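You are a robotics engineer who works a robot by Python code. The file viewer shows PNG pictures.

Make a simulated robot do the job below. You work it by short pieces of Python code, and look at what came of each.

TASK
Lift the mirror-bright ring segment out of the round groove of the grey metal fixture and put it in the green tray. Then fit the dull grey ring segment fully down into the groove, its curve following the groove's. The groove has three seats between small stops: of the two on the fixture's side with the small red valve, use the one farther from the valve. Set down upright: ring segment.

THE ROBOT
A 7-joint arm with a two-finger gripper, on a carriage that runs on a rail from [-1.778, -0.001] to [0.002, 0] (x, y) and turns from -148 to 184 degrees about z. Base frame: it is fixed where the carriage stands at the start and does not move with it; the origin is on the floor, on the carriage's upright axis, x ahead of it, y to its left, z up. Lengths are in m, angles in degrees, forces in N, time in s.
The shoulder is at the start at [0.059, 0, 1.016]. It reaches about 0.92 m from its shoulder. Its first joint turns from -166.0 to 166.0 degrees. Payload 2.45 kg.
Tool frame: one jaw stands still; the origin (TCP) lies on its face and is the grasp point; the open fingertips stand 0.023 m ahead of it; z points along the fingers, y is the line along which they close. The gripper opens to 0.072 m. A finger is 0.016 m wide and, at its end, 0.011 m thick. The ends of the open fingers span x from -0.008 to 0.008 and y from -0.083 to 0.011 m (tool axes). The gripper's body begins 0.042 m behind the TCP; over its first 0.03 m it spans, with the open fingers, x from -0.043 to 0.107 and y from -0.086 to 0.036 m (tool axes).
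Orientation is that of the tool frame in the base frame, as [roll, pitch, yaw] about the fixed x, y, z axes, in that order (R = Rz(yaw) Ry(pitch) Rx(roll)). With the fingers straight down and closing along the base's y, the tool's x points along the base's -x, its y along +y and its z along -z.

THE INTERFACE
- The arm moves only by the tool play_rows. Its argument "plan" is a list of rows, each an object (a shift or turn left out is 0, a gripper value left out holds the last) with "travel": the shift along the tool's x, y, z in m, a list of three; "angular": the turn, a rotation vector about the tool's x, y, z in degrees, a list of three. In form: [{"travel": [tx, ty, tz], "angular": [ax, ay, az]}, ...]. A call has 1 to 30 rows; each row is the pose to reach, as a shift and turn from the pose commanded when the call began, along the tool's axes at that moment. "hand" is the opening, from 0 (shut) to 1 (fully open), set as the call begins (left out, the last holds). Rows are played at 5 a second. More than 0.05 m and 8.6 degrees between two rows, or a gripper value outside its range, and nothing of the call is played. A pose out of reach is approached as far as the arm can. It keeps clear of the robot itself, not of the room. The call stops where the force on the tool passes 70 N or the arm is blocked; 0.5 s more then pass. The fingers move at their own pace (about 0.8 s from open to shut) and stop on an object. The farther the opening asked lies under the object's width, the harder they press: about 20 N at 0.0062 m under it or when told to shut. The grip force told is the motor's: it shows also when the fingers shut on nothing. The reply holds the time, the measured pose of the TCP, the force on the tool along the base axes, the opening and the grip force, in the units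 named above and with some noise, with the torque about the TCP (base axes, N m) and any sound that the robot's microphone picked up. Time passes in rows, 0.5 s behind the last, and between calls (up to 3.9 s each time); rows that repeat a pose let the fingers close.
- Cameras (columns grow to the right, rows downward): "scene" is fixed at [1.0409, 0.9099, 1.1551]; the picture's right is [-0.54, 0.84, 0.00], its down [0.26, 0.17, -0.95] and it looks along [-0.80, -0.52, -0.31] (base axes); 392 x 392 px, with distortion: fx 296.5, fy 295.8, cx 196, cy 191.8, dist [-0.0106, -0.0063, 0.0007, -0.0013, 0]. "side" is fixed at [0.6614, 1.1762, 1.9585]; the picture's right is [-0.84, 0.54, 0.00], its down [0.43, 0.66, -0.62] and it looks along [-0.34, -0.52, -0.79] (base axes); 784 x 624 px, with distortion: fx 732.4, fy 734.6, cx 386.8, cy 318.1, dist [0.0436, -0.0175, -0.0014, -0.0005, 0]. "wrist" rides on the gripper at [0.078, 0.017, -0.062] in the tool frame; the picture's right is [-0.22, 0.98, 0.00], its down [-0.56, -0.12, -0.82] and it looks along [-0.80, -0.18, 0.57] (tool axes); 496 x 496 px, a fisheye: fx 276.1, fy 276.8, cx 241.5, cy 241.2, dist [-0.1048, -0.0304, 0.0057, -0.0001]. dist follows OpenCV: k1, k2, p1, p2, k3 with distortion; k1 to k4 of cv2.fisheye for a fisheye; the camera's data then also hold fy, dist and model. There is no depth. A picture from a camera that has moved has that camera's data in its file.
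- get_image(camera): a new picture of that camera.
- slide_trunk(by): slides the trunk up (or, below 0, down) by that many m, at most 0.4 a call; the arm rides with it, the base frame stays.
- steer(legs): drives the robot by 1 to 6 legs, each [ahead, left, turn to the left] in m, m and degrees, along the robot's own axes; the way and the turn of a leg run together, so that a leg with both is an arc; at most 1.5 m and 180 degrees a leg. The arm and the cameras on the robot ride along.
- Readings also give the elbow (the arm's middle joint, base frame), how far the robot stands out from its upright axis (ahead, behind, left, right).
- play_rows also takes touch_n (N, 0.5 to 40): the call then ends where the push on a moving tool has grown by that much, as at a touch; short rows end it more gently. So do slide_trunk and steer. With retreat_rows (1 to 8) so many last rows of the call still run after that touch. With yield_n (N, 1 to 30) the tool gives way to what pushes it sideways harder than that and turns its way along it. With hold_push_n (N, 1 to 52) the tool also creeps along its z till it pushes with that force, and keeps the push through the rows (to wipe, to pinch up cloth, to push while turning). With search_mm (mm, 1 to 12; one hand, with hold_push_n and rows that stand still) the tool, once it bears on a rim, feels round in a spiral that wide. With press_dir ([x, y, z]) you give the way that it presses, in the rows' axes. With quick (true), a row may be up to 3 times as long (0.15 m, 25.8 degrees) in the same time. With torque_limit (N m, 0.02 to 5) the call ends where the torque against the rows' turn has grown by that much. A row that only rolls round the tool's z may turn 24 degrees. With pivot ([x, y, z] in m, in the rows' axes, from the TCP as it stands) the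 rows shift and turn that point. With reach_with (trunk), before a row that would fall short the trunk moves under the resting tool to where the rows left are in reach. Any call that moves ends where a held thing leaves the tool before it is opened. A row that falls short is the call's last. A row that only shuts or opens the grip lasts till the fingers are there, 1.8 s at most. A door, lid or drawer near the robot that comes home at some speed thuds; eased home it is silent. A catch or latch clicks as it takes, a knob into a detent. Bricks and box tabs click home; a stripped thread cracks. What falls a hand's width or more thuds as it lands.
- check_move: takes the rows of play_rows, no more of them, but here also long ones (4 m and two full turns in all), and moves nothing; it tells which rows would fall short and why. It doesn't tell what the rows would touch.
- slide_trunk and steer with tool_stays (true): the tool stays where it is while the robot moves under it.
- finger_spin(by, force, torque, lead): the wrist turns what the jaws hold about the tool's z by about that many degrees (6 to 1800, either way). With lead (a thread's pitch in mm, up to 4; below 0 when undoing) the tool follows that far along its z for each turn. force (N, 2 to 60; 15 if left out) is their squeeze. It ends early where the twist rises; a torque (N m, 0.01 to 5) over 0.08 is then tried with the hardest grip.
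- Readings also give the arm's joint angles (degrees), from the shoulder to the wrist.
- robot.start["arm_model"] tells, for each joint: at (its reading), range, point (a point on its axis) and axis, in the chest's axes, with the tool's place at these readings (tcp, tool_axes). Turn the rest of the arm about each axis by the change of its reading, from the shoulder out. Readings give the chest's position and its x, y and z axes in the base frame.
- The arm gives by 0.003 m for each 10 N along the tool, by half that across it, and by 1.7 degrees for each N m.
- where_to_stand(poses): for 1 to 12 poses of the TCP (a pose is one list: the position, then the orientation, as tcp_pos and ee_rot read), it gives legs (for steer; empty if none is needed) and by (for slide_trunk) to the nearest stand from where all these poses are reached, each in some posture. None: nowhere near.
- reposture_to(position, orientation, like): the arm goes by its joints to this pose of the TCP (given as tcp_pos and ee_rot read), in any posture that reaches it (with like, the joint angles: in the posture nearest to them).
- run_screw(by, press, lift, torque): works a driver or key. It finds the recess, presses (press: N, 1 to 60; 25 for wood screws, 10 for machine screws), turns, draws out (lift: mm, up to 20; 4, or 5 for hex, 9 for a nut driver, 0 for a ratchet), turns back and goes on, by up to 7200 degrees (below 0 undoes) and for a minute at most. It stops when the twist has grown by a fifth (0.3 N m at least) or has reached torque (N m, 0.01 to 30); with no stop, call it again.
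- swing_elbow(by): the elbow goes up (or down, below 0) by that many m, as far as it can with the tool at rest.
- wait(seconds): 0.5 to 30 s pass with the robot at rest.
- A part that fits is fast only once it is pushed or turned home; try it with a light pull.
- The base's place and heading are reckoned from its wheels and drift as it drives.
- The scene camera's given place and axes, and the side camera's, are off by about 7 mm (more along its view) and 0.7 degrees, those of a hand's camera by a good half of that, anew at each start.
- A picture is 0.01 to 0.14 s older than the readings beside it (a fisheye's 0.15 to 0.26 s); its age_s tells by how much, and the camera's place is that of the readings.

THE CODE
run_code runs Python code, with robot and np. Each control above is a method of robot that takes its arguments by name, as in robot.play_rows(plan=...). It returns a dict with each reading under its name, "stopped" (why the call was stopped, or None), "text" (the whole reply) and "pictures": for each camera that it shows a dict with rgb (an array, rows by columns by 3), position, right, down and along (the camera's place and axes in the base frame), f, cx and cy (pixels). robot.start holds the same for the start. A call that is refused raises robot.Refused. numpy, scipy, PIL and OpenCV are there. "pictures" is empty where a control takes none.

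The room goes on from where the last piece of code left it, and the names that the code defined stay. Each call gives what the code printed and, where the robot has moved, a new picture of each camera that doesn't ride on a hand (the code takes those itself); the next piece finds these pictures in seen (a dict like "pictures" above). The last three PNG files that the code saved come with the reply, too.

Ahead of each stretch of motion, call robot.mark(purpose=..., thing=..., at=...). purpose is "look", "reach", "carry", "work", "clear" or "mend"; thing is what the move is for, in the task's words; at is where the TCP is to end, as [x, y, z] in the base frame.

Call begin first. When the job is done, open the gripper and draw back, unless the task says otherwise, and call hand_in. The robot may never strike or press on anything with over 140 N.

Request:
begin()

```text
The code runs in /workdir/runs/start0.
t: 0.0
tcp_pos: [0.353, 0.357, 1.0906]
ee_rot: [-180.0, 0.0, 179.9]
wrist_force: [0.4, 0.7, -0.4]
ft_torque: [0.02, 0.0, -0.01]
finger_gap: 0.072
gripper_force: 0.1
joint angles: [-51.1, 17.5, -0.8, 100.9, -19.9, 72.5, 30.1]
elbow: [0.1587, 0.1228, 1.3917]
trunk travel left (down, up): [-0.499, 0.091]
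robot x, y, heading: [0.0013, -0.0011, 0.3]
stands out: [0.415, 1.987, 0.42, 0.219]
chest position: [-0.0006, -0.0001, 1.0152]
chest axes: [[1.0, 0.0, 0.0], [0.0, 1.0, 0.0], [0.0, 0.0, 1.0]]
at 0 s; pictures: scene, side
```

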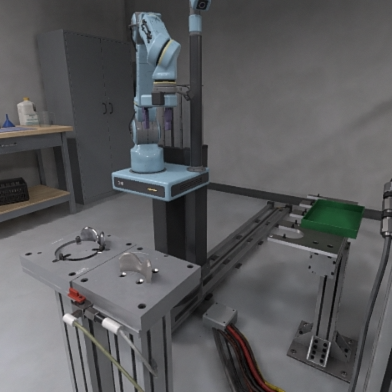

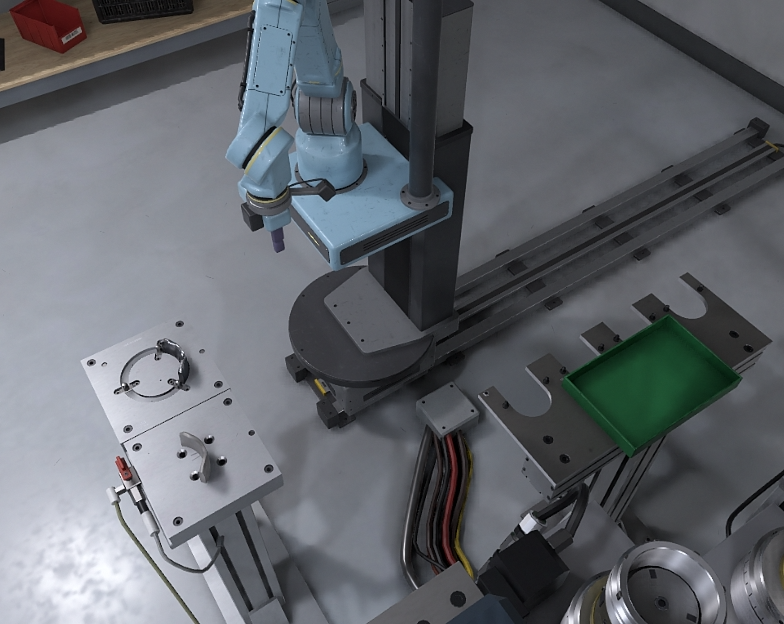

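```python
from PIL import Image
import cv2, json
s=robot.start
print(s.keys())
print(s['arm_model'])
for k,p in s['pictures'].items():
    print(k,{a:(b if a!='rgb' else b.shape) for a,b in p.items()})
def crop(p,box,sc,name):
    im=Image.fromarray(p['rgb'] if isinstance(p,dict) else p).crop(box)
    im=im.resize((im.width*sc,im.height*sc),Image.BICUBIC); im.save(name)
P0=s['pictures']
crop(P0['side'],(70,310,300,560),4,'a.png')
crop(P0['scene'],(10,210,210,350),5,'b.png')
r=robot.get_image(camera='wrist')
w0=r['pictures']['wrist']
print({a:(b if a!='rgb' else b.shape) for a,b in w0.items()})
crop(w0,(0,0,496,496),2,'c.png')
```

```text
dict_keys(['stopped', 'text', 't', 'tcp_pos', 'ee_rot', 'wrist_force', 'ft_torque', 'finger_gap', 'gripper_force', 'joint angles', 'elbow', 'trunk travel left (down, up)', 'robot x, y, heading', 'stands out', 'chest position', 'chest axes', 'pictures', 'arm_model'])
{'at': [-51.11, 17.46, -0.78, 100.92, -19.88, 72.53, 30.09], 'range': [[-164.0, 164.0], [-84.0, 118.0], [-147.0, 147.0], [2.0, 147.0], [-164.0, 164.0], [-164.0, 164.0], [-172.0, 172.0]], 'point': [[0.06, 0.0, -0.1684], [0.06, 0.0, 0.0], [0.0829, 0.0285, 0.1161], [0.1598, 0.1229, 0.3757], [0.2297, 0.2072, 0.3601], [0.3537, 0.3563, 0.2553], [0.3537, 0.3563, 0.1853]], 'axis': [[0.0, 0.0, -1.0], [-0.7784, 0.6278, 0.0], [0.1884, 0.2336, 0.9539], [-0.7702, 0.6378, -0.0041], [0.5626, 0.6764, -0.4753], [-0.4342, 0.7492, -0.5002], [0.0, 0.0, -1.0]], 'slides': [False, False, False, False, False, False, False], 'tcp': [0.3537, 0.3563, 0.0737], 'tool_axes': [[-1.0, -0.0001, 0.0], [-0.0001, 1.0, 0.0], [0.0, 0.0, -1.0]]}
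scene {'position': array([1.0409, 0.9099, 1.1551]), 'right': array([-0.543 ,  0.8397,  0.    ]), 'down': array([ 0.2583,  0.1671, -0.9515]), 'along': array([-0.799 , -0.5167, -0.3076]), 'f': 296.5, 'cx': 196.0, 'cy': 191.8, 'fy': 295.8, 'dist': array([-0.0106, -0.0063,  0.0007, -0.0013,  0.    ]), 'model': 'radial', 'age_s': 0.083, 'rgb': (392, 392, 3)}
wrist {'position': array([0.2764, 0.3722, 1.1521]), 'right': array([ 2.179e-01,  9.759e-01, -6.000e-04]), 'down': array([ 0.5597, -0.1245,  0.8193]), 'along': array([ 0.7996, -0.1788, -0.5733]), 'f': 276.1, 'cx': 241.5, 'cy': 241.2, 'fy': 276.8, 'dist': array([-1.048e-01, -3.040e-02,  5.700e-03, -1.000e-04]), 'model': 'fisheye', 'age_s': 0.177, 'rgb': (496, 496, 3)}
side {'position': array([0.6614, 1.1762, 1.9585]), 'right': array([-0.8406,  0.5417,  0.    ]), 'down': array([ 0.4254,  0.66  , -0.6192]), 'along': array([-0.3354, -0.5205, -0.7852]), 'f': 732.4, 'cx': 386.8, 'cy': 318.1, 'fy': 734.6, 'dist': array([ 0.0436, -0.0175, -0.0014, -0.0005,  0.    ]), 'model': 'radial', 'age_s': 0.108, 'rgb': (624, 784, 3)}
{'position': array([0.2764, 0.3722, 1.1521]), 'right': array([ 2.179e-01,  9.759e-01, -6.000e-04]), 'down': array([ 0.5597, -0.1245,  0.8193]), 'along': array([ 0.7996, -0.1788, -0.5733]), 'f': 276.1, 'cx': 241.5, 'cy': 241.2, 'fy': 276.8, 'dist': array([-1.048e-01, -3.040e-02,  5.700e-03, -1.000e-04]), 'model': 'fisheye', 'age_s': 0.177, 'rgb': (496, 496, 3)}
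at 0 s; pictures: a.png, b.png, c.png
```

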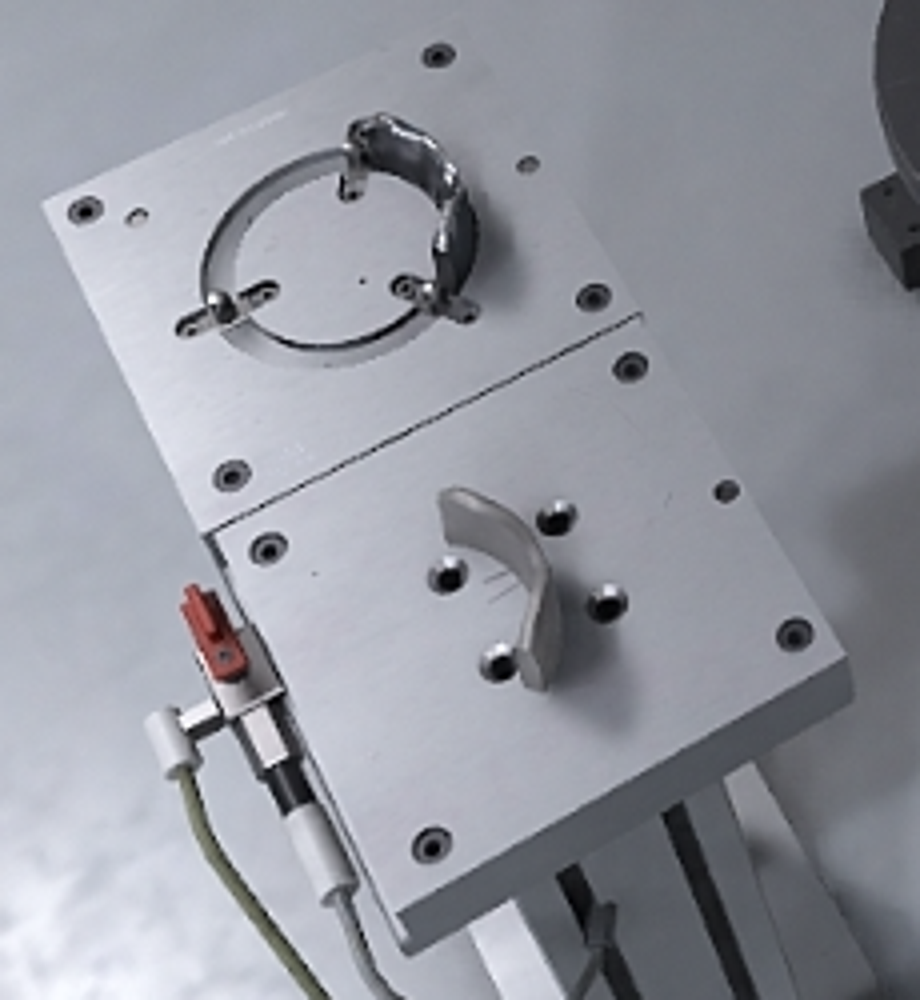

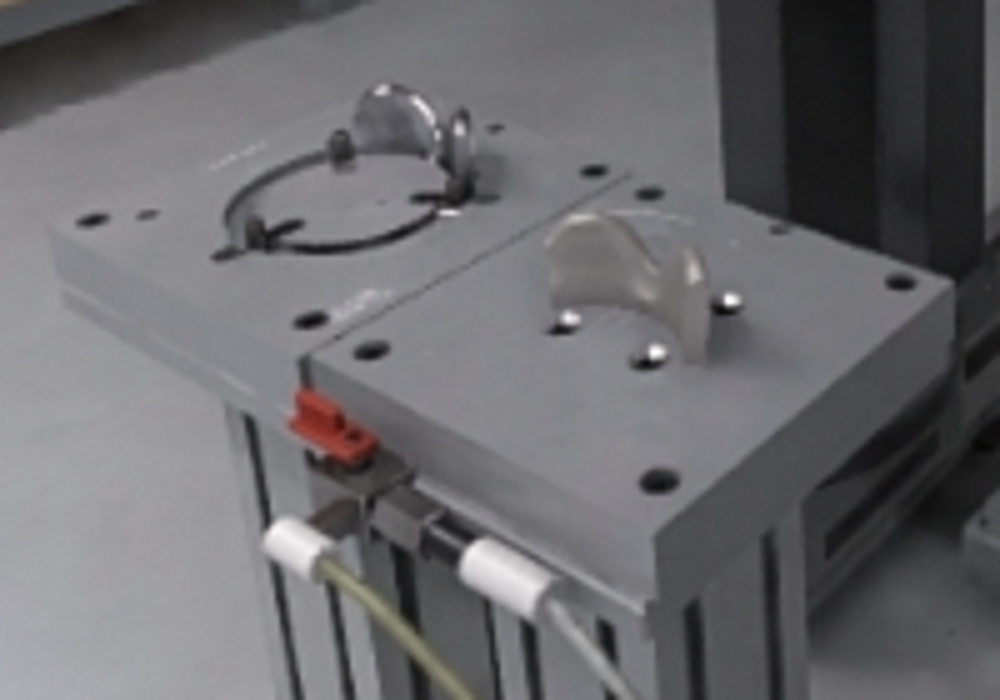

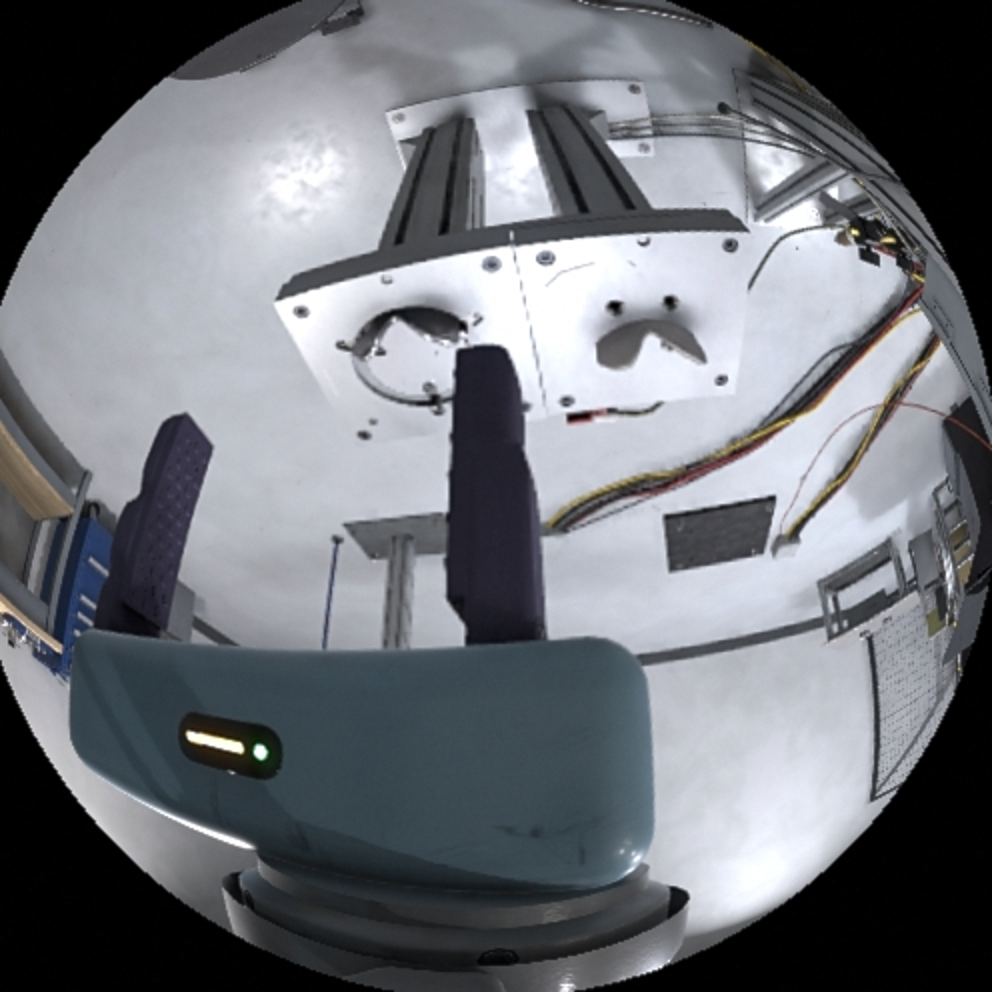

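```python
from scipy.spatial.transform import Rotation as Rot
from scipy.optimize import least_squares
def Kof(p): return np.array([[p['f'],0,p['cx']],[0,p['fy'],p['cy']],[0,0,1.]])
def Rof(p):
    M=np.array([p['right'],p['down'],p['along']],float)
    u,_,vt=np.linalg.svd(M); return u@vt
def proj(p,X):
    X=np.atleast_2d(np.array(X,float)); c=(X-p['position'])@Rof(p).T
    if p['model']=='fisheye':
        r=np.hypot(c[:,0],c[:,1])+1e-12; th=np.arctan2(r,c[:,2]); k=p['dist']
        td=th*(1+k[0]*th**2+k[1]*th**4+k[2]*th**6+k[3]*th**8)
        return np.c_[p['f']*td*c[:,0]/r+p['cx'],p['fy']*td*c[:,1]/r+p['cy']]
    o,_=cv2.projectPoints(c.reshape(-1,1,3),np.zeros(3),np.zeros(3),Kof(p),np.array(p['dist'],float))
    return o.reshape(-1,2)
def ray(p,uv):
    uv=np.array(uv,float)
    if p['model']=='fisheye':
        x=(uv[0]-p['cx'])/p['f'];y=(uv[1]-p['cy'])/p['fy'];td=np.hypot(x,y)+1e-12;k=p['dist'];th=td
        for _ in range(30):
            f=th*(1+k[0]*th**2+k[1]*th**4+k[2]*th**6+k[3]*th**8)-td
            th-=f/(1+3*k[0]*th**2+5*k[1]*th**4+7*k[2]*th**6+9*k[3]*th**8)
        d=np.array([np.sin(th)*x/td,np.sin(th)*y/td,np.cos(th)])
    else:
        n=cv2.undistortPoints(uv.reshape(1,1,2),Kof(p),np.array(p['dist'],float)).ravel(); d=np.array([n[0],n[1],1.])
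    d=Rof(p).T@d; return d/np.linalg.norm(d)
def onz(p,uv,z):
    d=ray(p,uv); return p['position']+d*(z-p['position'][2])/d[2]
def tri(obs):
    A=np.zeros((3,3));b=np.zeros(3)
    for p,uv in obs:
        d=ray(p,uv);M=np.eye(3)-np.outer(d,d);A+=M;b+=M@p['position']
    X=np.linalg.solve(A,b)
    return X,[np.round(proj(p,X)[0]-uv,1) for p,uv in obs]
def uc(x,y,box,sc): return np.array([box[0]+(x+0.5)/sc-0.5,box[1]+(y+0.5)/sc-0.5])
S=lambda x,y:uc(x,y,(70,310),4); C=lambda x,y:uc(x,y,(10,210),5); W=lambda x,y:uc(x,y,(0,0),2)
pts={'A_far_left':(S(85,210),C(92,219),W(364,435)),
'A_near_left':(S(438,55),None,W(301,311)),
'A_near_mid':(S(593,297),C(594,171),W(491,263)),
'A_far_mid':(S(231,475),C(310,319),W(526,407)),
'B_near_mid':(S(630,367),C(650,192),W(546,258)),
'B_far_mid':(S(268,549),C(372,349),W(567,401)),
'B_near_r':(S(794,635),C(900,282),W(731,244)),
'B_far_r':(S(432,845),C(659,481),W(721,380))}
np.set_printoptions(precision=4,suppress=True,linewidth=150)
for k,(a,b,c) in pts.items():
    o=[(p,u) for p,u in zip((P0['side'],P0['scene'],w0),(a,b,c)) if u is not None]
    print(k,*tri(o))
for nm,a,b in [('tray',(563,379),(299,224)),('t2',(672,314),(318,198)),('t3',(742,378),(364,207)),('t4',(632,451),(357,232))]:
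    print(nm,*tri([(P0['side'],np.array(a)),(P0['scene'],np.array(b))]))
crop(P0['side'],(470,260,784,510),3,'a.png')
crop(P0['scene'],(260,180,392,280),7,'b.png')
crop(w0,(130,100,390,230),4,'c.png')
```

```text
A_far_left [0.6988 0.1475 0.7563] [array([-0.1, -3.2]), array([-2.2, -0.4]), array([ 3.1, -2.9])]
A_near_left [0.518  0.1496 0.755 ] [array([-2. , -2.1]), array([ 2.1, -2.4])]
A_near_mid [0.5124 0.3322 0.755 ] [array([-1. , -1.7]), array([-2. , -0.2]), array([ 3.8, -3.6])]
A_far_mid [0.6942 0.3307 0.7566] [array([-1.2, -2.7]), array([-2. , -0.1]), array([ 3.1, -2.9])]
B_near_mid [0.5152 0.3784 0.7559] [array([-1.5, -1.8]), array([-2., -0.]), array([ 3.9, -3.6])]
B_far_mid [0.694  0.3751 0.7558] [array([-1.5, -3.2]), array([-2.2,  0.2]), array([ 3.5, -3.1])]
B_near_r [0.5152 0.5467 0.7547] [array([-2.5, -1.2]), array([-1.6,  0.5]), array([ 3. , -2.6])]
B_far_r [0.6891 0.5477 0.7549] [array([-3.1, -2.7]), array([-2.1,  0.7]), array([ 3.4, -3. ])]
tray [-0.1174  0.6583  0.6598] [array([0.9, 1.3]), array([-0.7, -0.4])]
t2 [-0.4159  0.6687  0.6874] [array([0.9, 1.2]), array([-0.6, -0.3])]
t3 [-0.4132  0.8663  0.6834] [array([1.5, 2.1]), array([-1.1, -0.5])]
t4 [-0.1024  0.8673  0.6851] [array([1.4, 2.3]), array([-1.3, -0.7])]
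at 0 s; pictures: a.png, b.png, c.png
```

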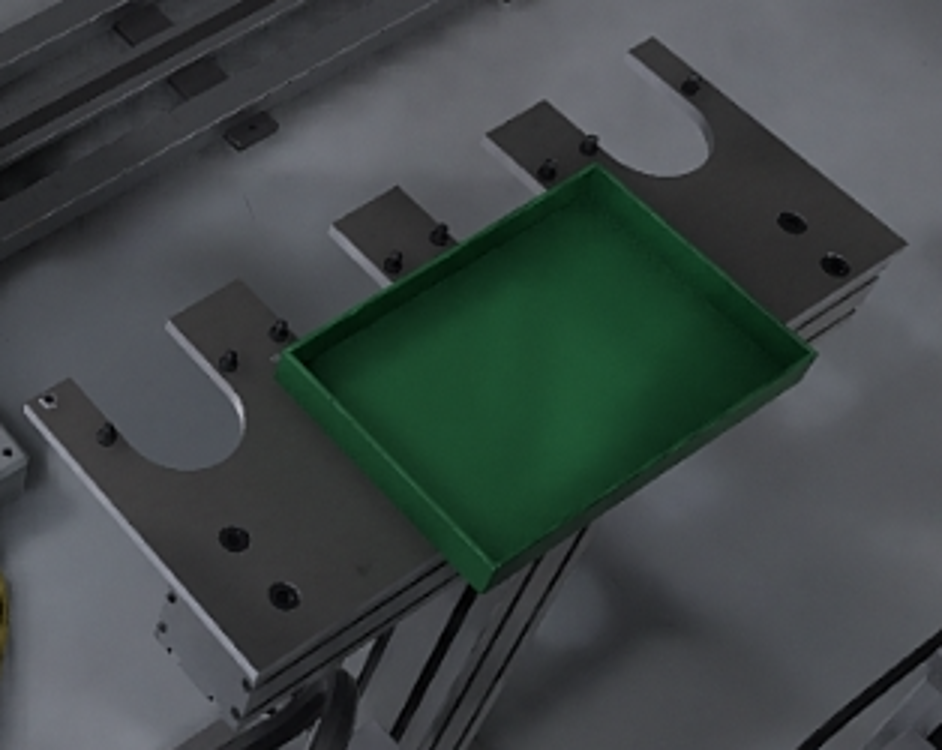

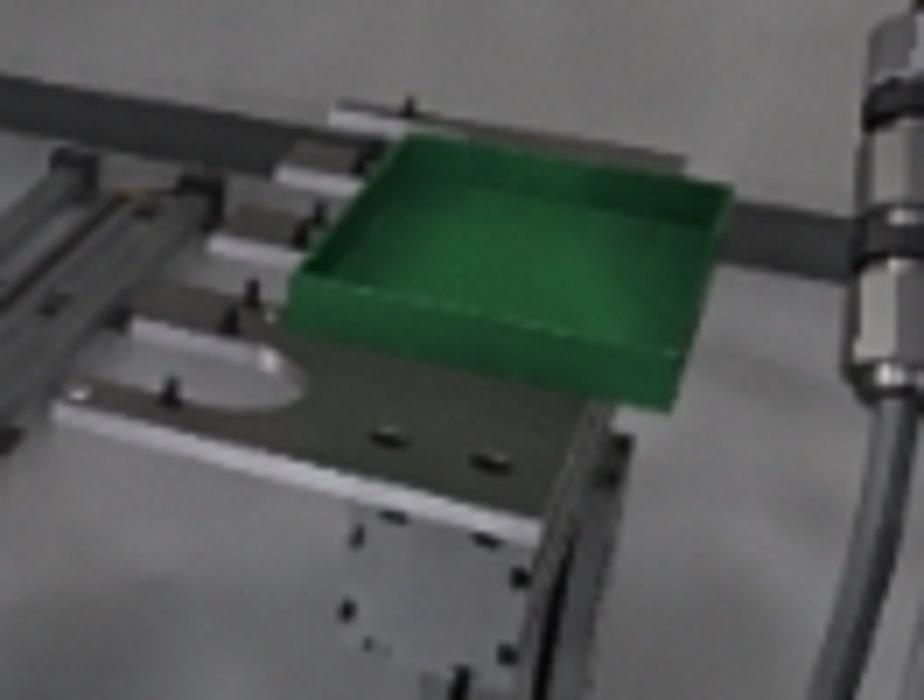

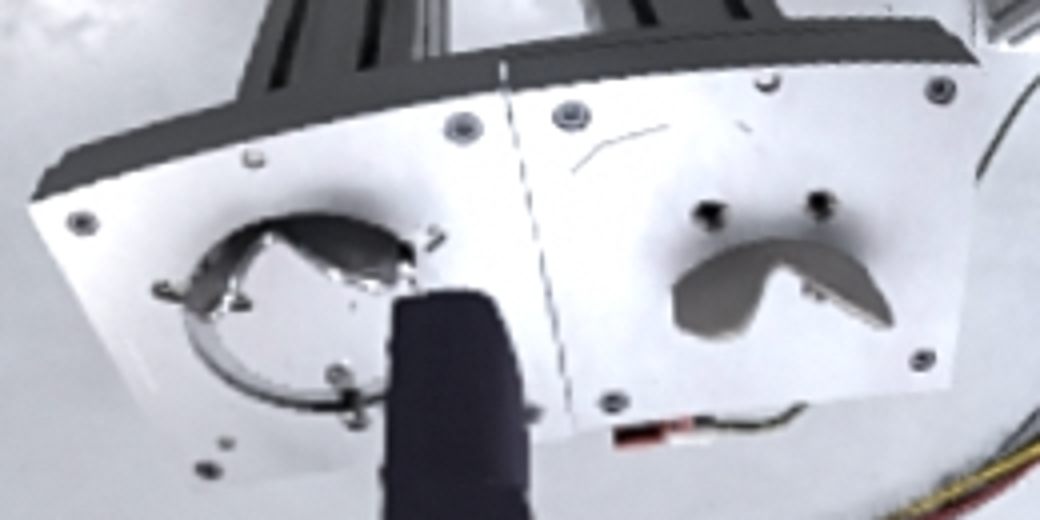

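```python
def avg(cam,n=8):
    ps=[robot.get_image(camera=cam) for _ in range(n)]
    p=dict(ps[-1]['pictures'][cam]); p['rgb']=np.mean([q['pictures'][cam]['rgb'].astype(float) for q in ps],0).round().astype(np.uint8)
    for k in ('position','right','down','along'): p[k]=np.mean([q['pictures'][cam][k] for q in ps],0)
    p['rd']={k:v for k,v in ps[-1].items() if k not in('pictures','text')}
    return p
sd0=avg('side');sc0=avg('scene');w0=avg('wrist')
print(w0['rd'])
def rect(p,x0,x1,y0,y1,z,res=0.0005,grid=0.02):
    # picture: right = +y... up = -x  (seen from above: right=+y, down=+x)
    xs=np.arange(x0,x1,res);ys=np.arange(y0,y1,res)
    X,Y=np.meshgrid(xs,ys,indexing='ij')
    uv=proj(p,np.c_[X.ravel(),Y.ravel(),np.full(X.size,z)]).reshape(X.shape+(2,)).astype(np.float32)
    im=cv2.remap(p['rgb'],uv[...,0],uv[...,1],cv2.INTER_CUBIC)
    if grid:
        for x in np.arange(np.ceil(x0/grid)*grid,x1,grid):
            i=int(round((x-x0)/res)); cv2.putText(im,'%.2f'%x,(0,i),0,0.4,(255,0,0))
            for y in np.arange(np.ceil(y0/grid)*grid,y1,grid):
                j=int(round((y-y0)/res)); cv2.circle(im,(j,i),1,(255,0,0),-1)
        for y in np.arange(np.ceil(y0/grid)*grid,y1,grid):
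            j=int(round((y-y0)/res)); cv2.putText(im,'%.2f'%y,(j-12,10),0,0.4,(0,0,255))
    return im
Image.fromarray(rect(sd0,0.47,0.78,0.11,0.6,0.755)).save('a.png')
crop(sd0,(105,325,205,410),10,'b.png')
crop(sc0,(45,215,165,295),8,'c.png')
```

```text
{'stopped': None, 'taken': ''}
at 0 s; pictures: a.png, b.png, c.png
```

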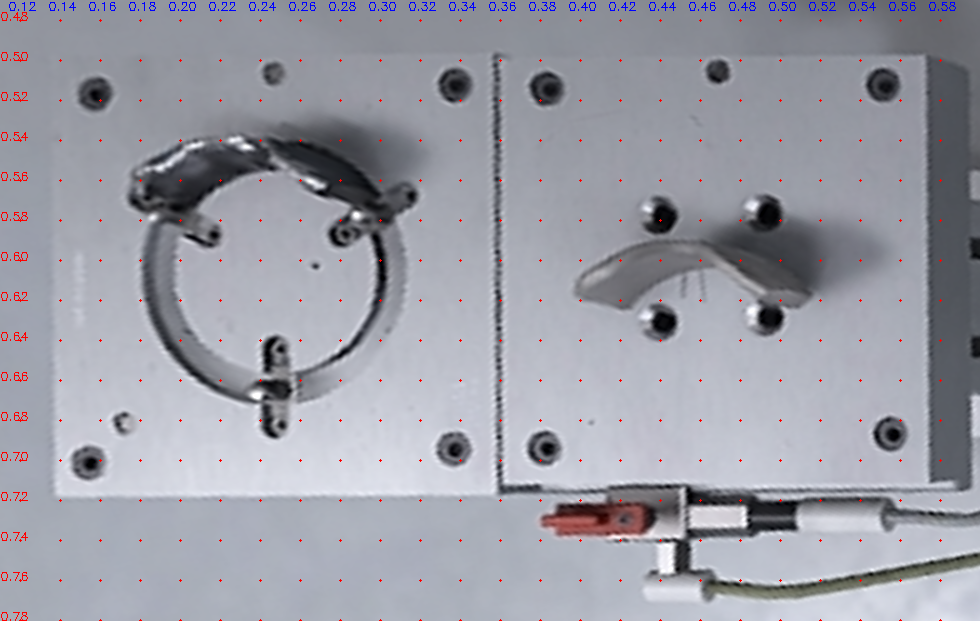

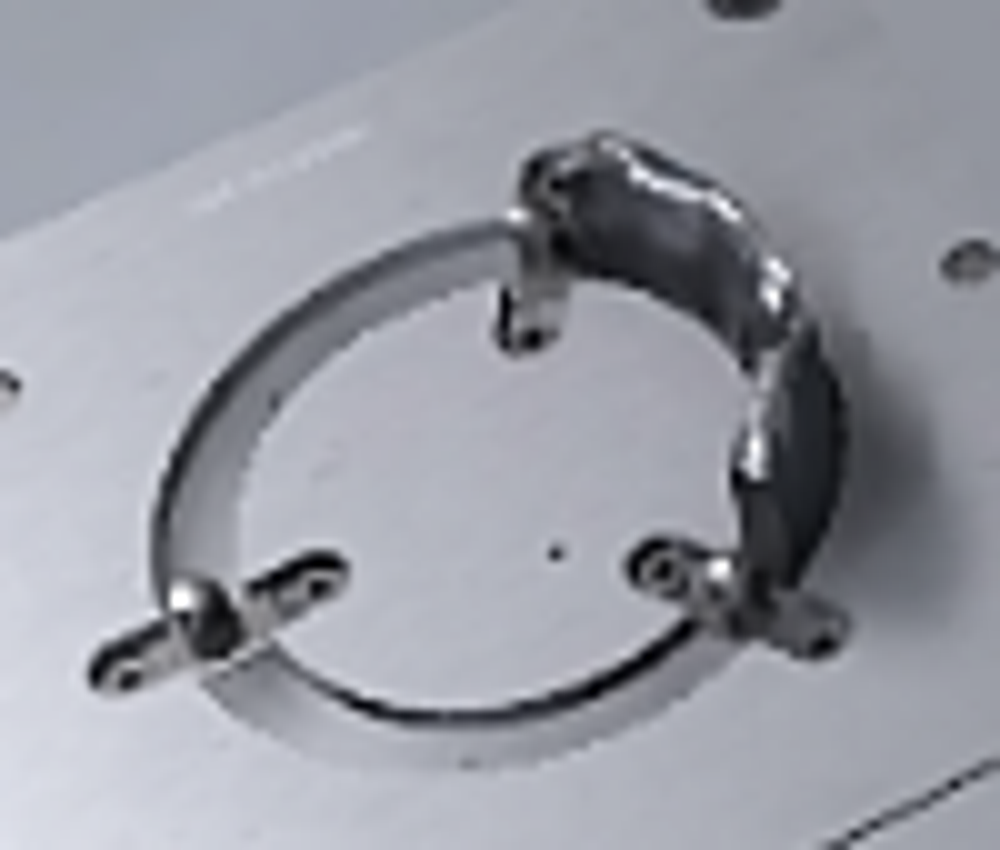

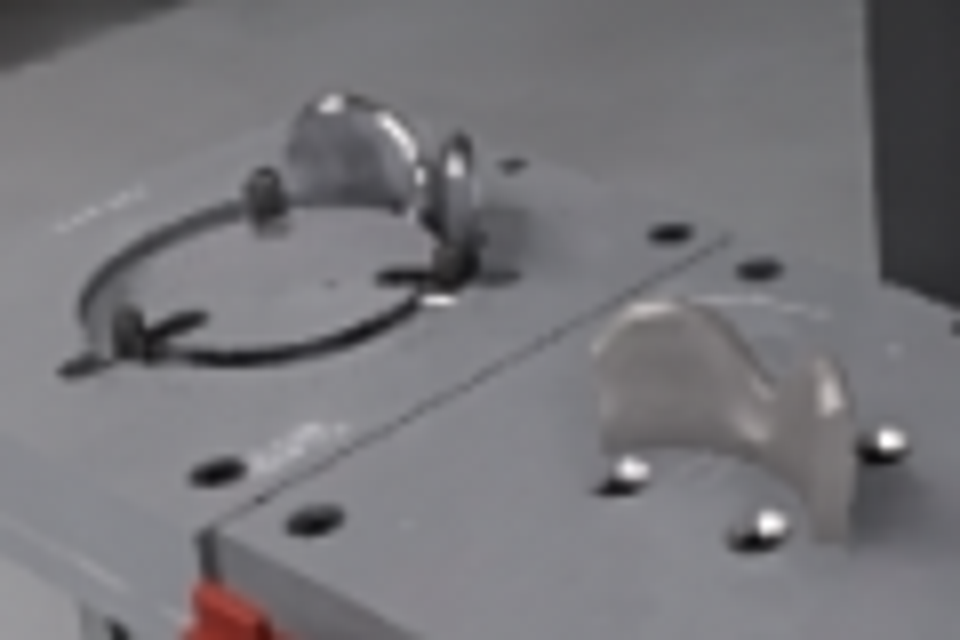

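```python
def Rd(yaw): return Rot.from_euler('xyz',[180,0,yaw],degrees=True)
cmd={'p':np.array([0.3537,0.3563,1.0897]),'R':Rd(180)}
def rows_from(poses):
    out=[]
    for p,R in poses:
        out.append({'travel':[float(v) for v in cmd['R'].inv().apply(np.array(p)-cmd['p'])],
                    'angular':[float(v) for v in (cmd['R'].inv()*R).as_rotvec(degrees=True)]})
    return out
def ease(n,a=0.3):
    t=np.linspace(0,1,1001); v=np.minimum(1,np.minimum(t,1-t)/a); v=np.sin(v*np.pi/2)+1e-6
    s=np.cumsum(v); s=(s-s[0])/(s[-1]-s[0]); return np.interp(np.arange(1,n+1)/n,t,s)
def line(p,R,n):
    rv=(cmd['R'].inv()*R).as_rotvec()
    return [(cmd['p']+(np.array(p)-cmd['p'])*s,cmd['R']*Rot.from_rotvec(rv*s)) for s in ease(n)]
def show(r):
    print({k:v for k,v in r.items() if k not in('pictures','text','chest axes','stands out')})
def play(poses,hand=None,**kw):
    rows=rows_from(poses)
    if hand is not None: kw['hand']=hand
    r=robot.play_rows(plan=rows,**kw)
    if r['stopped'] is None: cmd['p']=np.array(poses[-1][0],float);cmd['R']=poses[-1][1]
    else:
        cmd['p']=np.array(r['tcp_pos']);cmd['R']=Rot.from_euler('xyz',r['ee_rot'],degrees=True)
    print(r['text']); return r
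for p,y in [([0.553,0.24,0.78],90),([0.605,0.46,0.78],90),([0.634,0.193,0.78],210)]:
    print(robot.check_move(plan=rows_from([(p,Rd(y))]))['text'])
print(robot.where_to_stand(poses=[[-0.22,0.74,0.68,180,0,170],[-0.22,0.74,0.78,180,0,170]])['text'])
print(robot.where_to_stand(poses=[[-0.19,0.72,0.68,180,0,170],[-0.19,0.72,0.78,180,0,170]])['text'])
print(robot.where_to_stand(poses=[[0.605,0.46,0.78,180,0,90],[0.605,0.46,0.86,180,0,90],[0.634,0.193,0.78,180,0,-150]])['text'])
print([robot.get_image(camera='wrist')['pictures']['wrist']['position'] for _ in range(3)])
crop(w0,(30,150,290,330),4,'a.png')
```

```text
every row is in reach
every row is in reach
every row is in reach
legs: [[-0.2257, -0.0002, 0.0], [0.0, 0.0, 60.0]]
by: -0.1
legs: [[-0.1507, -0.0001, 0.0], [0.0, 0.0, 60.0]]
by: -0.1
legs: None
by: None
[array([0.2764, 0.3722, 1.1521]), array([0.2764, 0.3722, 1.1521]), array([0.2764, 0.3722, 1.1521])]
at 0 s; pictures: scene, side, a.png
```

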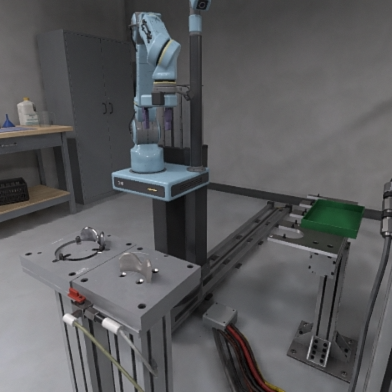

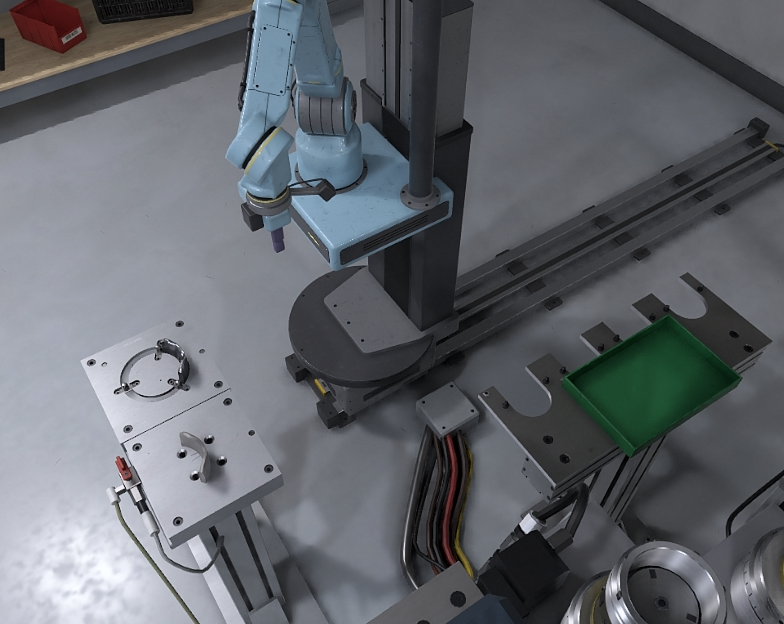

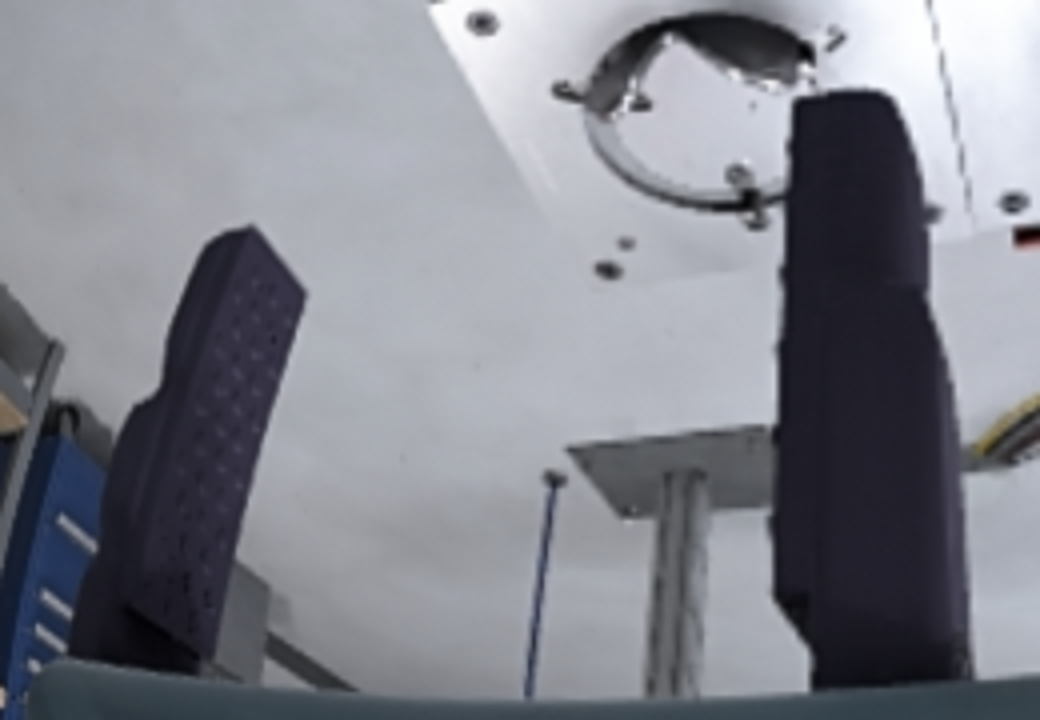

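```python
print(robot.check_move(plan=rows_from([([0.605,0.46,0.87],Rd(90)),([0.605,0.46,0.78],Rd(90)),([0.605,0.46,0.83],Rd(90)),([0.634,0.193,0.83],Rd(210)),([0.634,0.193,0.775],Rd(210))]))['text'])
ps=line([0.557,0.240,0.865],Rd(90),15)
print(robot.check_move(plan=rows_from(ps))['text'])
robot.mark(purpose='reach',thing='mirror-bright ring segment',at=[0.553,0.240,0.783])
r=play(ps,hand=0.42)
w1=avg('wrist');w1['rd']=r
print({a:b for a,b in w1.items() if a not in('rgb','rd')})
crop(w1,(0,0,496,496),2,'a.png')
```

```text
every row is in reach
every row is in reach
t: 3.5
tcp_pos: [0.556, 0.2405, 0.8641]
ee_rot: [179.9, -0.2, 90.1]
wrist_force: [0.6, 0.0, -0.5]
ft_torque: [0.01, -0.01, 0.01]
finger_gap: 0.0302
gripper_force: 0.1
joint angles: [-39.0, 47.4, -20.3, 95.1, 10.1, 48.4, 84.8]
elbow: [0.3202, 0.1925, 1.2626]
joints allow a turn about the tool's z of: [180.0, -310.0]
trunk travel left (down, up): [-0.499, 0.091]
robot x, y, heading: [0.0012, -0.0011, 0.3]
stands out: [0.613, 1.987, 0.348, 0.218]
chest position: [-0.0007, 0.0, 1.0152]
chest axes: [[1.0, 0.0, 0.0], [0.0, 1.0, -0.0001], [0.0, 0.0001, 1.0]]
{'position': array([0.5743, 0.3166, 0.928 ]), 'right': array([ 0.9765, -0.2153,  0.0013]), 'down': array([-0.1252, -0.5632,  0.8167]), 'along': array([-0.1751, -0.7978, -0.5769]), 'f': 276.1, 'cx': 241.5, 'cy': 241.2, 'fy': 276.8, 'dist': array([-0.1048, -0.0304,  0.0057, -0.0001]), 'model': 'fisheye', 'age_s': 0.179}
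at 4 s; pictures: scene, side, a.png
```

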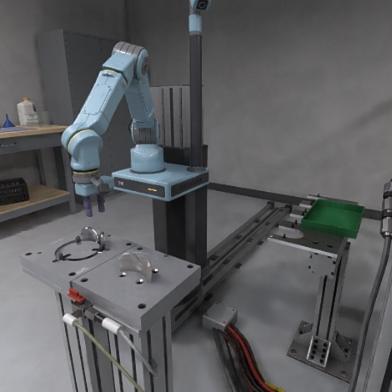

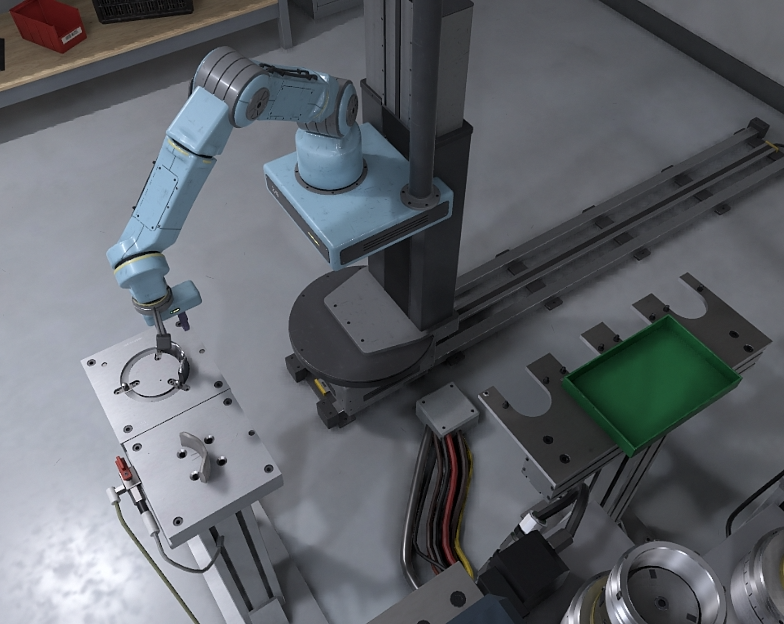

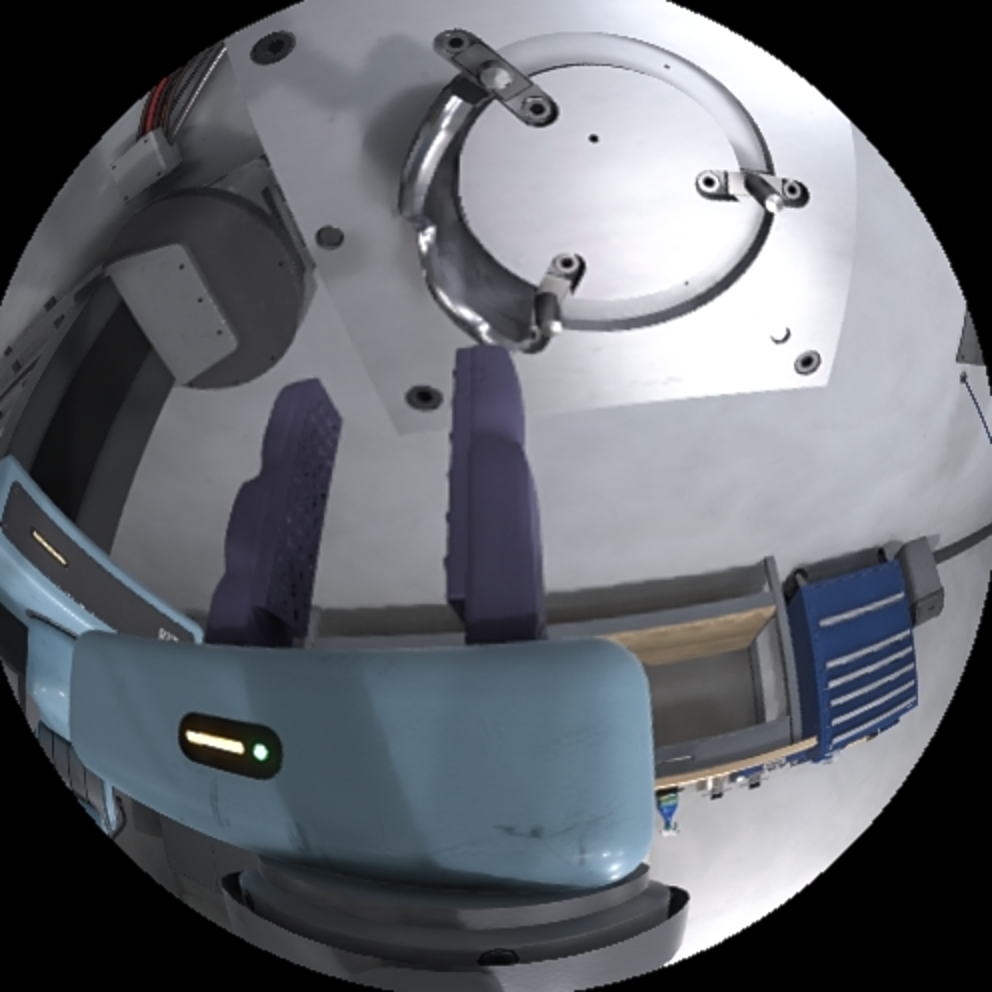

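```python
sd1=avg('side');sc1=avg('scene')
Image.fromarray(rect(w1,0.48,0.72,0.12,0.36,0.755,res=0.00025)).save('a.png')
def tool_of(p):
    # tool pose implied by the wrist picture's data
    Rt=Rof(p).T@Rct
    return p['position']-Rt@pct,Rt
pct=np.array([0.078,0.017,-0.062])
for w,rd in ((w0,robot.start),(w1,w1['rd'])):
    Rt=Rot.from_euler('xyz',rd['ee_rot'],degrees=True).as_matrix()
    print(Rof(w)@Rt,Rt.T@(w['position']-rd['tcp_pos']))
crop(w1,(100,160,290,330),5,'b.png')
crop(w1,(185,5,415,190),4,'c.png')
```

```text
[[-0.2162  0.9764  0.0006]
 [-0.5599 -0.1235 -0.8193]
 [-0.7999 -0.1774  0.5733]] [ 0.0766  0.0151 -0.0615]
[[-0.217   0.9762 -0.0003]
 [-0.5601 -0.1248 -0.819 ]
 [-0.7995 -0.1775  0.5739]] [ 0.0763  0.0185 -0.0636]
at 4 s; pictures: a.png, b.png, c.png
```

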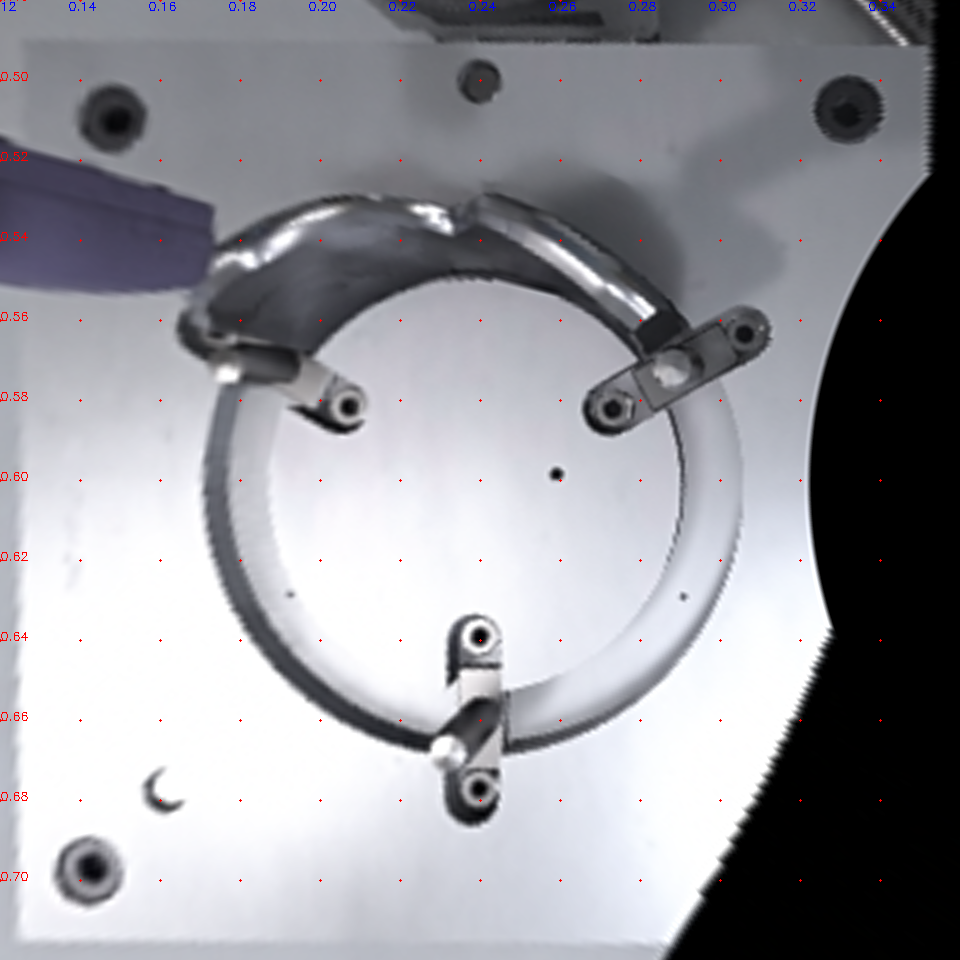

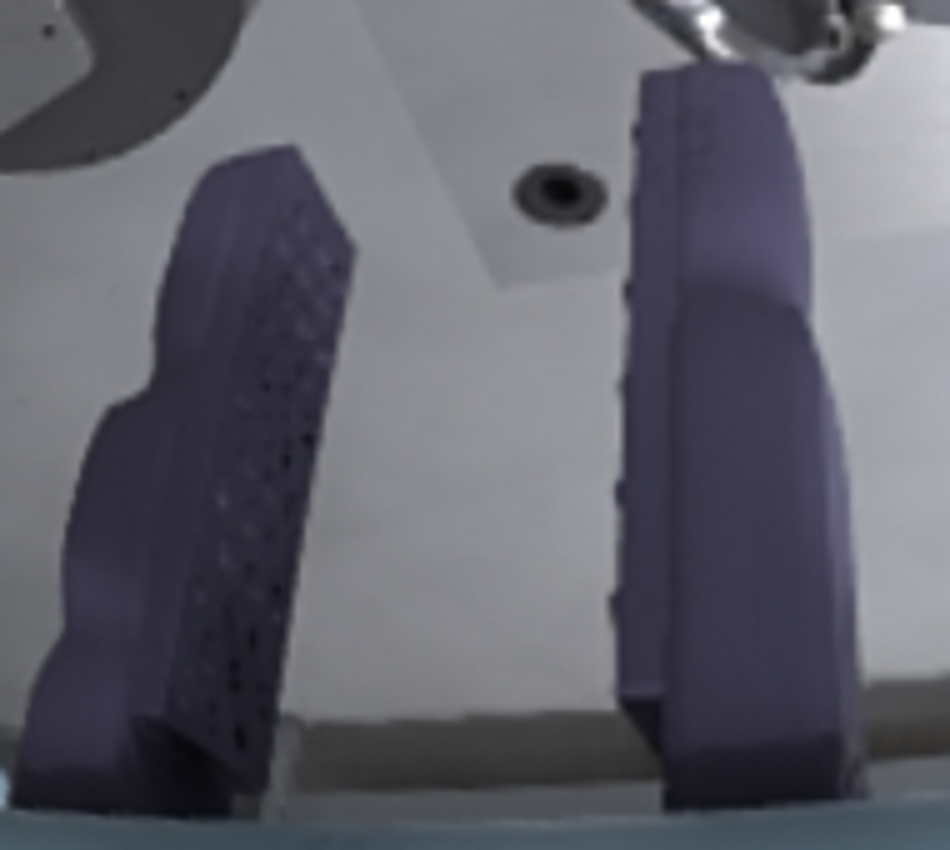

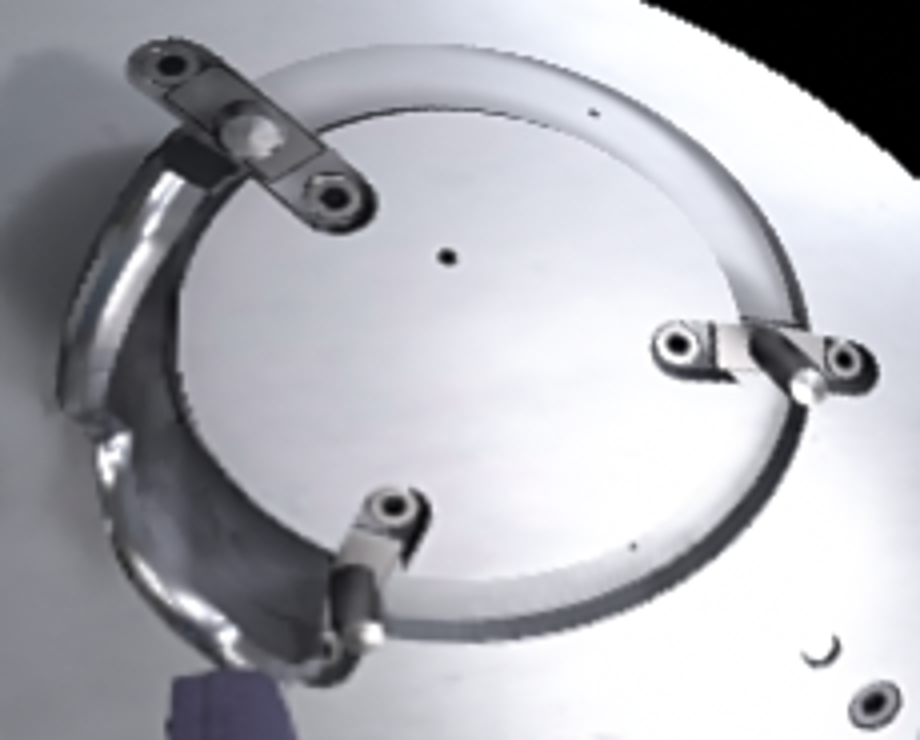

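```python
from scipy import ndimage as ndi
def patch(p,c,z,h,res):
    xs=np.arange(-h,h+res/2,res); X,Y=np.meshgrid(c[0]+xs,c[1]+xs,indexing='ij')
    uv=proj(p,np.c_[X.ravel(),Y.ravel(),np.full(X.size,z)]).reshape(X.shape+(2,)).astype(np.float32)
    return cv2.remap(p['rgb'],uv[...,0],uv[...,1],cv2.INTER_CUBIC)
def samp(p,X):
    if 'g' not in p: p['g']=ndi.spline_filter(p['rgb'].astype(float).mean(2))
    uv=proj(p,X); return ndi.map_coordinates(p['g'],[uv[:,1],uv[:,0]],order=3,prefilter=False,mode='nearest')
def findhole(p,c,z,r,search=0.009):
    res=0.0002;h=search+r*1.6
    im=patch(p,c,z,h,res).astype(float).mean(2)
    n=int(r*1.5/res); yy,xx=np.mgrid[-n:n+1,-n:n+1]*res; rr=np.hypot(xx,yy)
    k=np.where(rr<r,-1/np.sum(rr<r),0)+np.where((rr>=r)&(rr<1.4*r),1/np.sum((rr>=r)&(rr<1.4*r)),0)
    sc=cv2.filter2D(im,-1,k)[n:-n,n:-n]; i,j=np.unravel_index(sc.argmax(),sc.shape)
    c=np.array([c[0]-h+(i+n)*res,c[1]-h+(j+n)*res])
    for it in range(2):
        E=[]
        rs=np.linspace(0.7*r,1.45*r,50)
        for a in np.arange(0,360,10):
            d=np.array([np.cos(np.radians(a)),np.sin(np.radians(a))])
            v=samp(p,np.c_[c+rs[:,None]*d,np.full(50,z)]); g=np.gradient(v); E.append(c+rs[g.argmax()]*d)
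        E=np.array(E); f=least_squares(lambda q:np.hypot(*(E-q[:2]).T)-q[2],[*c,r],loss='soft_l1',f_scale=0.0003); c=f.x[:2]
    return c,f.x[2]
H={'Afl':(0.698,0.148,.0083),'Anl':(0.514,0.151,.0083),'Anm':(0.511,0.333,.0083),'Afm':(0.694,0.332,.0083),
'Bnm':(0.514,0.379,.0083),'Bfm':(0.694,0.377,.0083),'Bnr':(0.514,0.547,.0083),'Bfr':(0.688,0.549,.0083),
'Ah':(0.503,0.241,.0053),'Bh':(0.505,0.464,.0053)}
views={'sd':sd0,'sc':sc0,'w0':w0,'w1':w1}
vis={'sd':list(H),'sc':['Afl','Anm','Afm','Bnm','Bfm','Bnr','Bfr'],'w0':['Afl','Anl','Anm','Bnm','Bfm','Bnr','Bfr'],'w1':['Afl','Anl','Anm','Ah']}
OBS={};tiles=[]
for v in views:
    row=[]
    for k in H:
        t=np.zeros((101,101,3),np.uint8)
        if k in vis[v]:
            c,rr=findhole(views[v],H[k][:2],0.755,H[k][2],search=0.014 if k[1]!='h' else 0.007)
            OBS[v,k]=proj(views[v],[*c,0.755])[0]; print(v,k,c,round(rr,4))
            t=patch(views[v],c,0.755,0.015,0.0003)[:101,:101].copy(); cv2.circle(t,(50,50),int(rr/0.0003),(255,0,0))
        row.append(t)
    tiles.append(np.hstack(row))
Image.fromarray(np.vstack(tiles)).save('a.png')
crop(sc1,(65,170,125,230),12,'b.png')
crop(sd1,(125,270,215,360),8,'c.png')
```

```text
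sd Afl [0.7013 0.1542] 0.0086
sd Anl [0.5168 0.1574] 0.0083
sd Anm [0.5124 0.3374] 0.0084
sd Afm [0.6943 0.3367] 0.0086
sd Bnm [0.5143 0.3833] 0.0084
sd Bfm [0.6939 0.382 ] 0.0084
sd Bnr [0.5123 0.5514] 0.0084
sd Bfr [0.6868 0.5551] 0.0084
sd Ah [0.5066 0.2466] 0.0055
sd Bh [0.5055 0.4688] 0.0058
sc Afl [0.6962 0.1533] 0.0065
sc Anm [0.5103 0.3378] 0.0069
sc Afm [0.6906 0.3337] 0.0074
sc Bnm [0.5123 0.3826] 0.0075
sc Bfm [0.6905 0.378 ] 0.0077
sc Bnr [0.5116 0.5489] 0.0075
sc Bfr [0.6855 0.55  ] 0.0078
w0 Afl [0.7079 0.1358] 0.0077
w0 Anl [0.5222 0.1428] 0.008
w0 Anm [0.5192 0.3245] 0.0085
w0 Bnm [0.5215 0.3703] 0.0082
w0 Bfm [0.7031 0.3666] 0.0077
w0 Bnr [0.522  0.5393] 0.0081
w0 Bfr [0.6979 0.5405] 0.0079
w1 Afl [0.6978 0.1421] 0.0085
w1 Anl [0.5096 0.1479] 0.0084
w1 Anm [0.5074 0.332 ] 0.0086
w1 Ah [0.5002 0.2397] 0.0054
at 4 s; pictures: a.png, b.png, c.png
```

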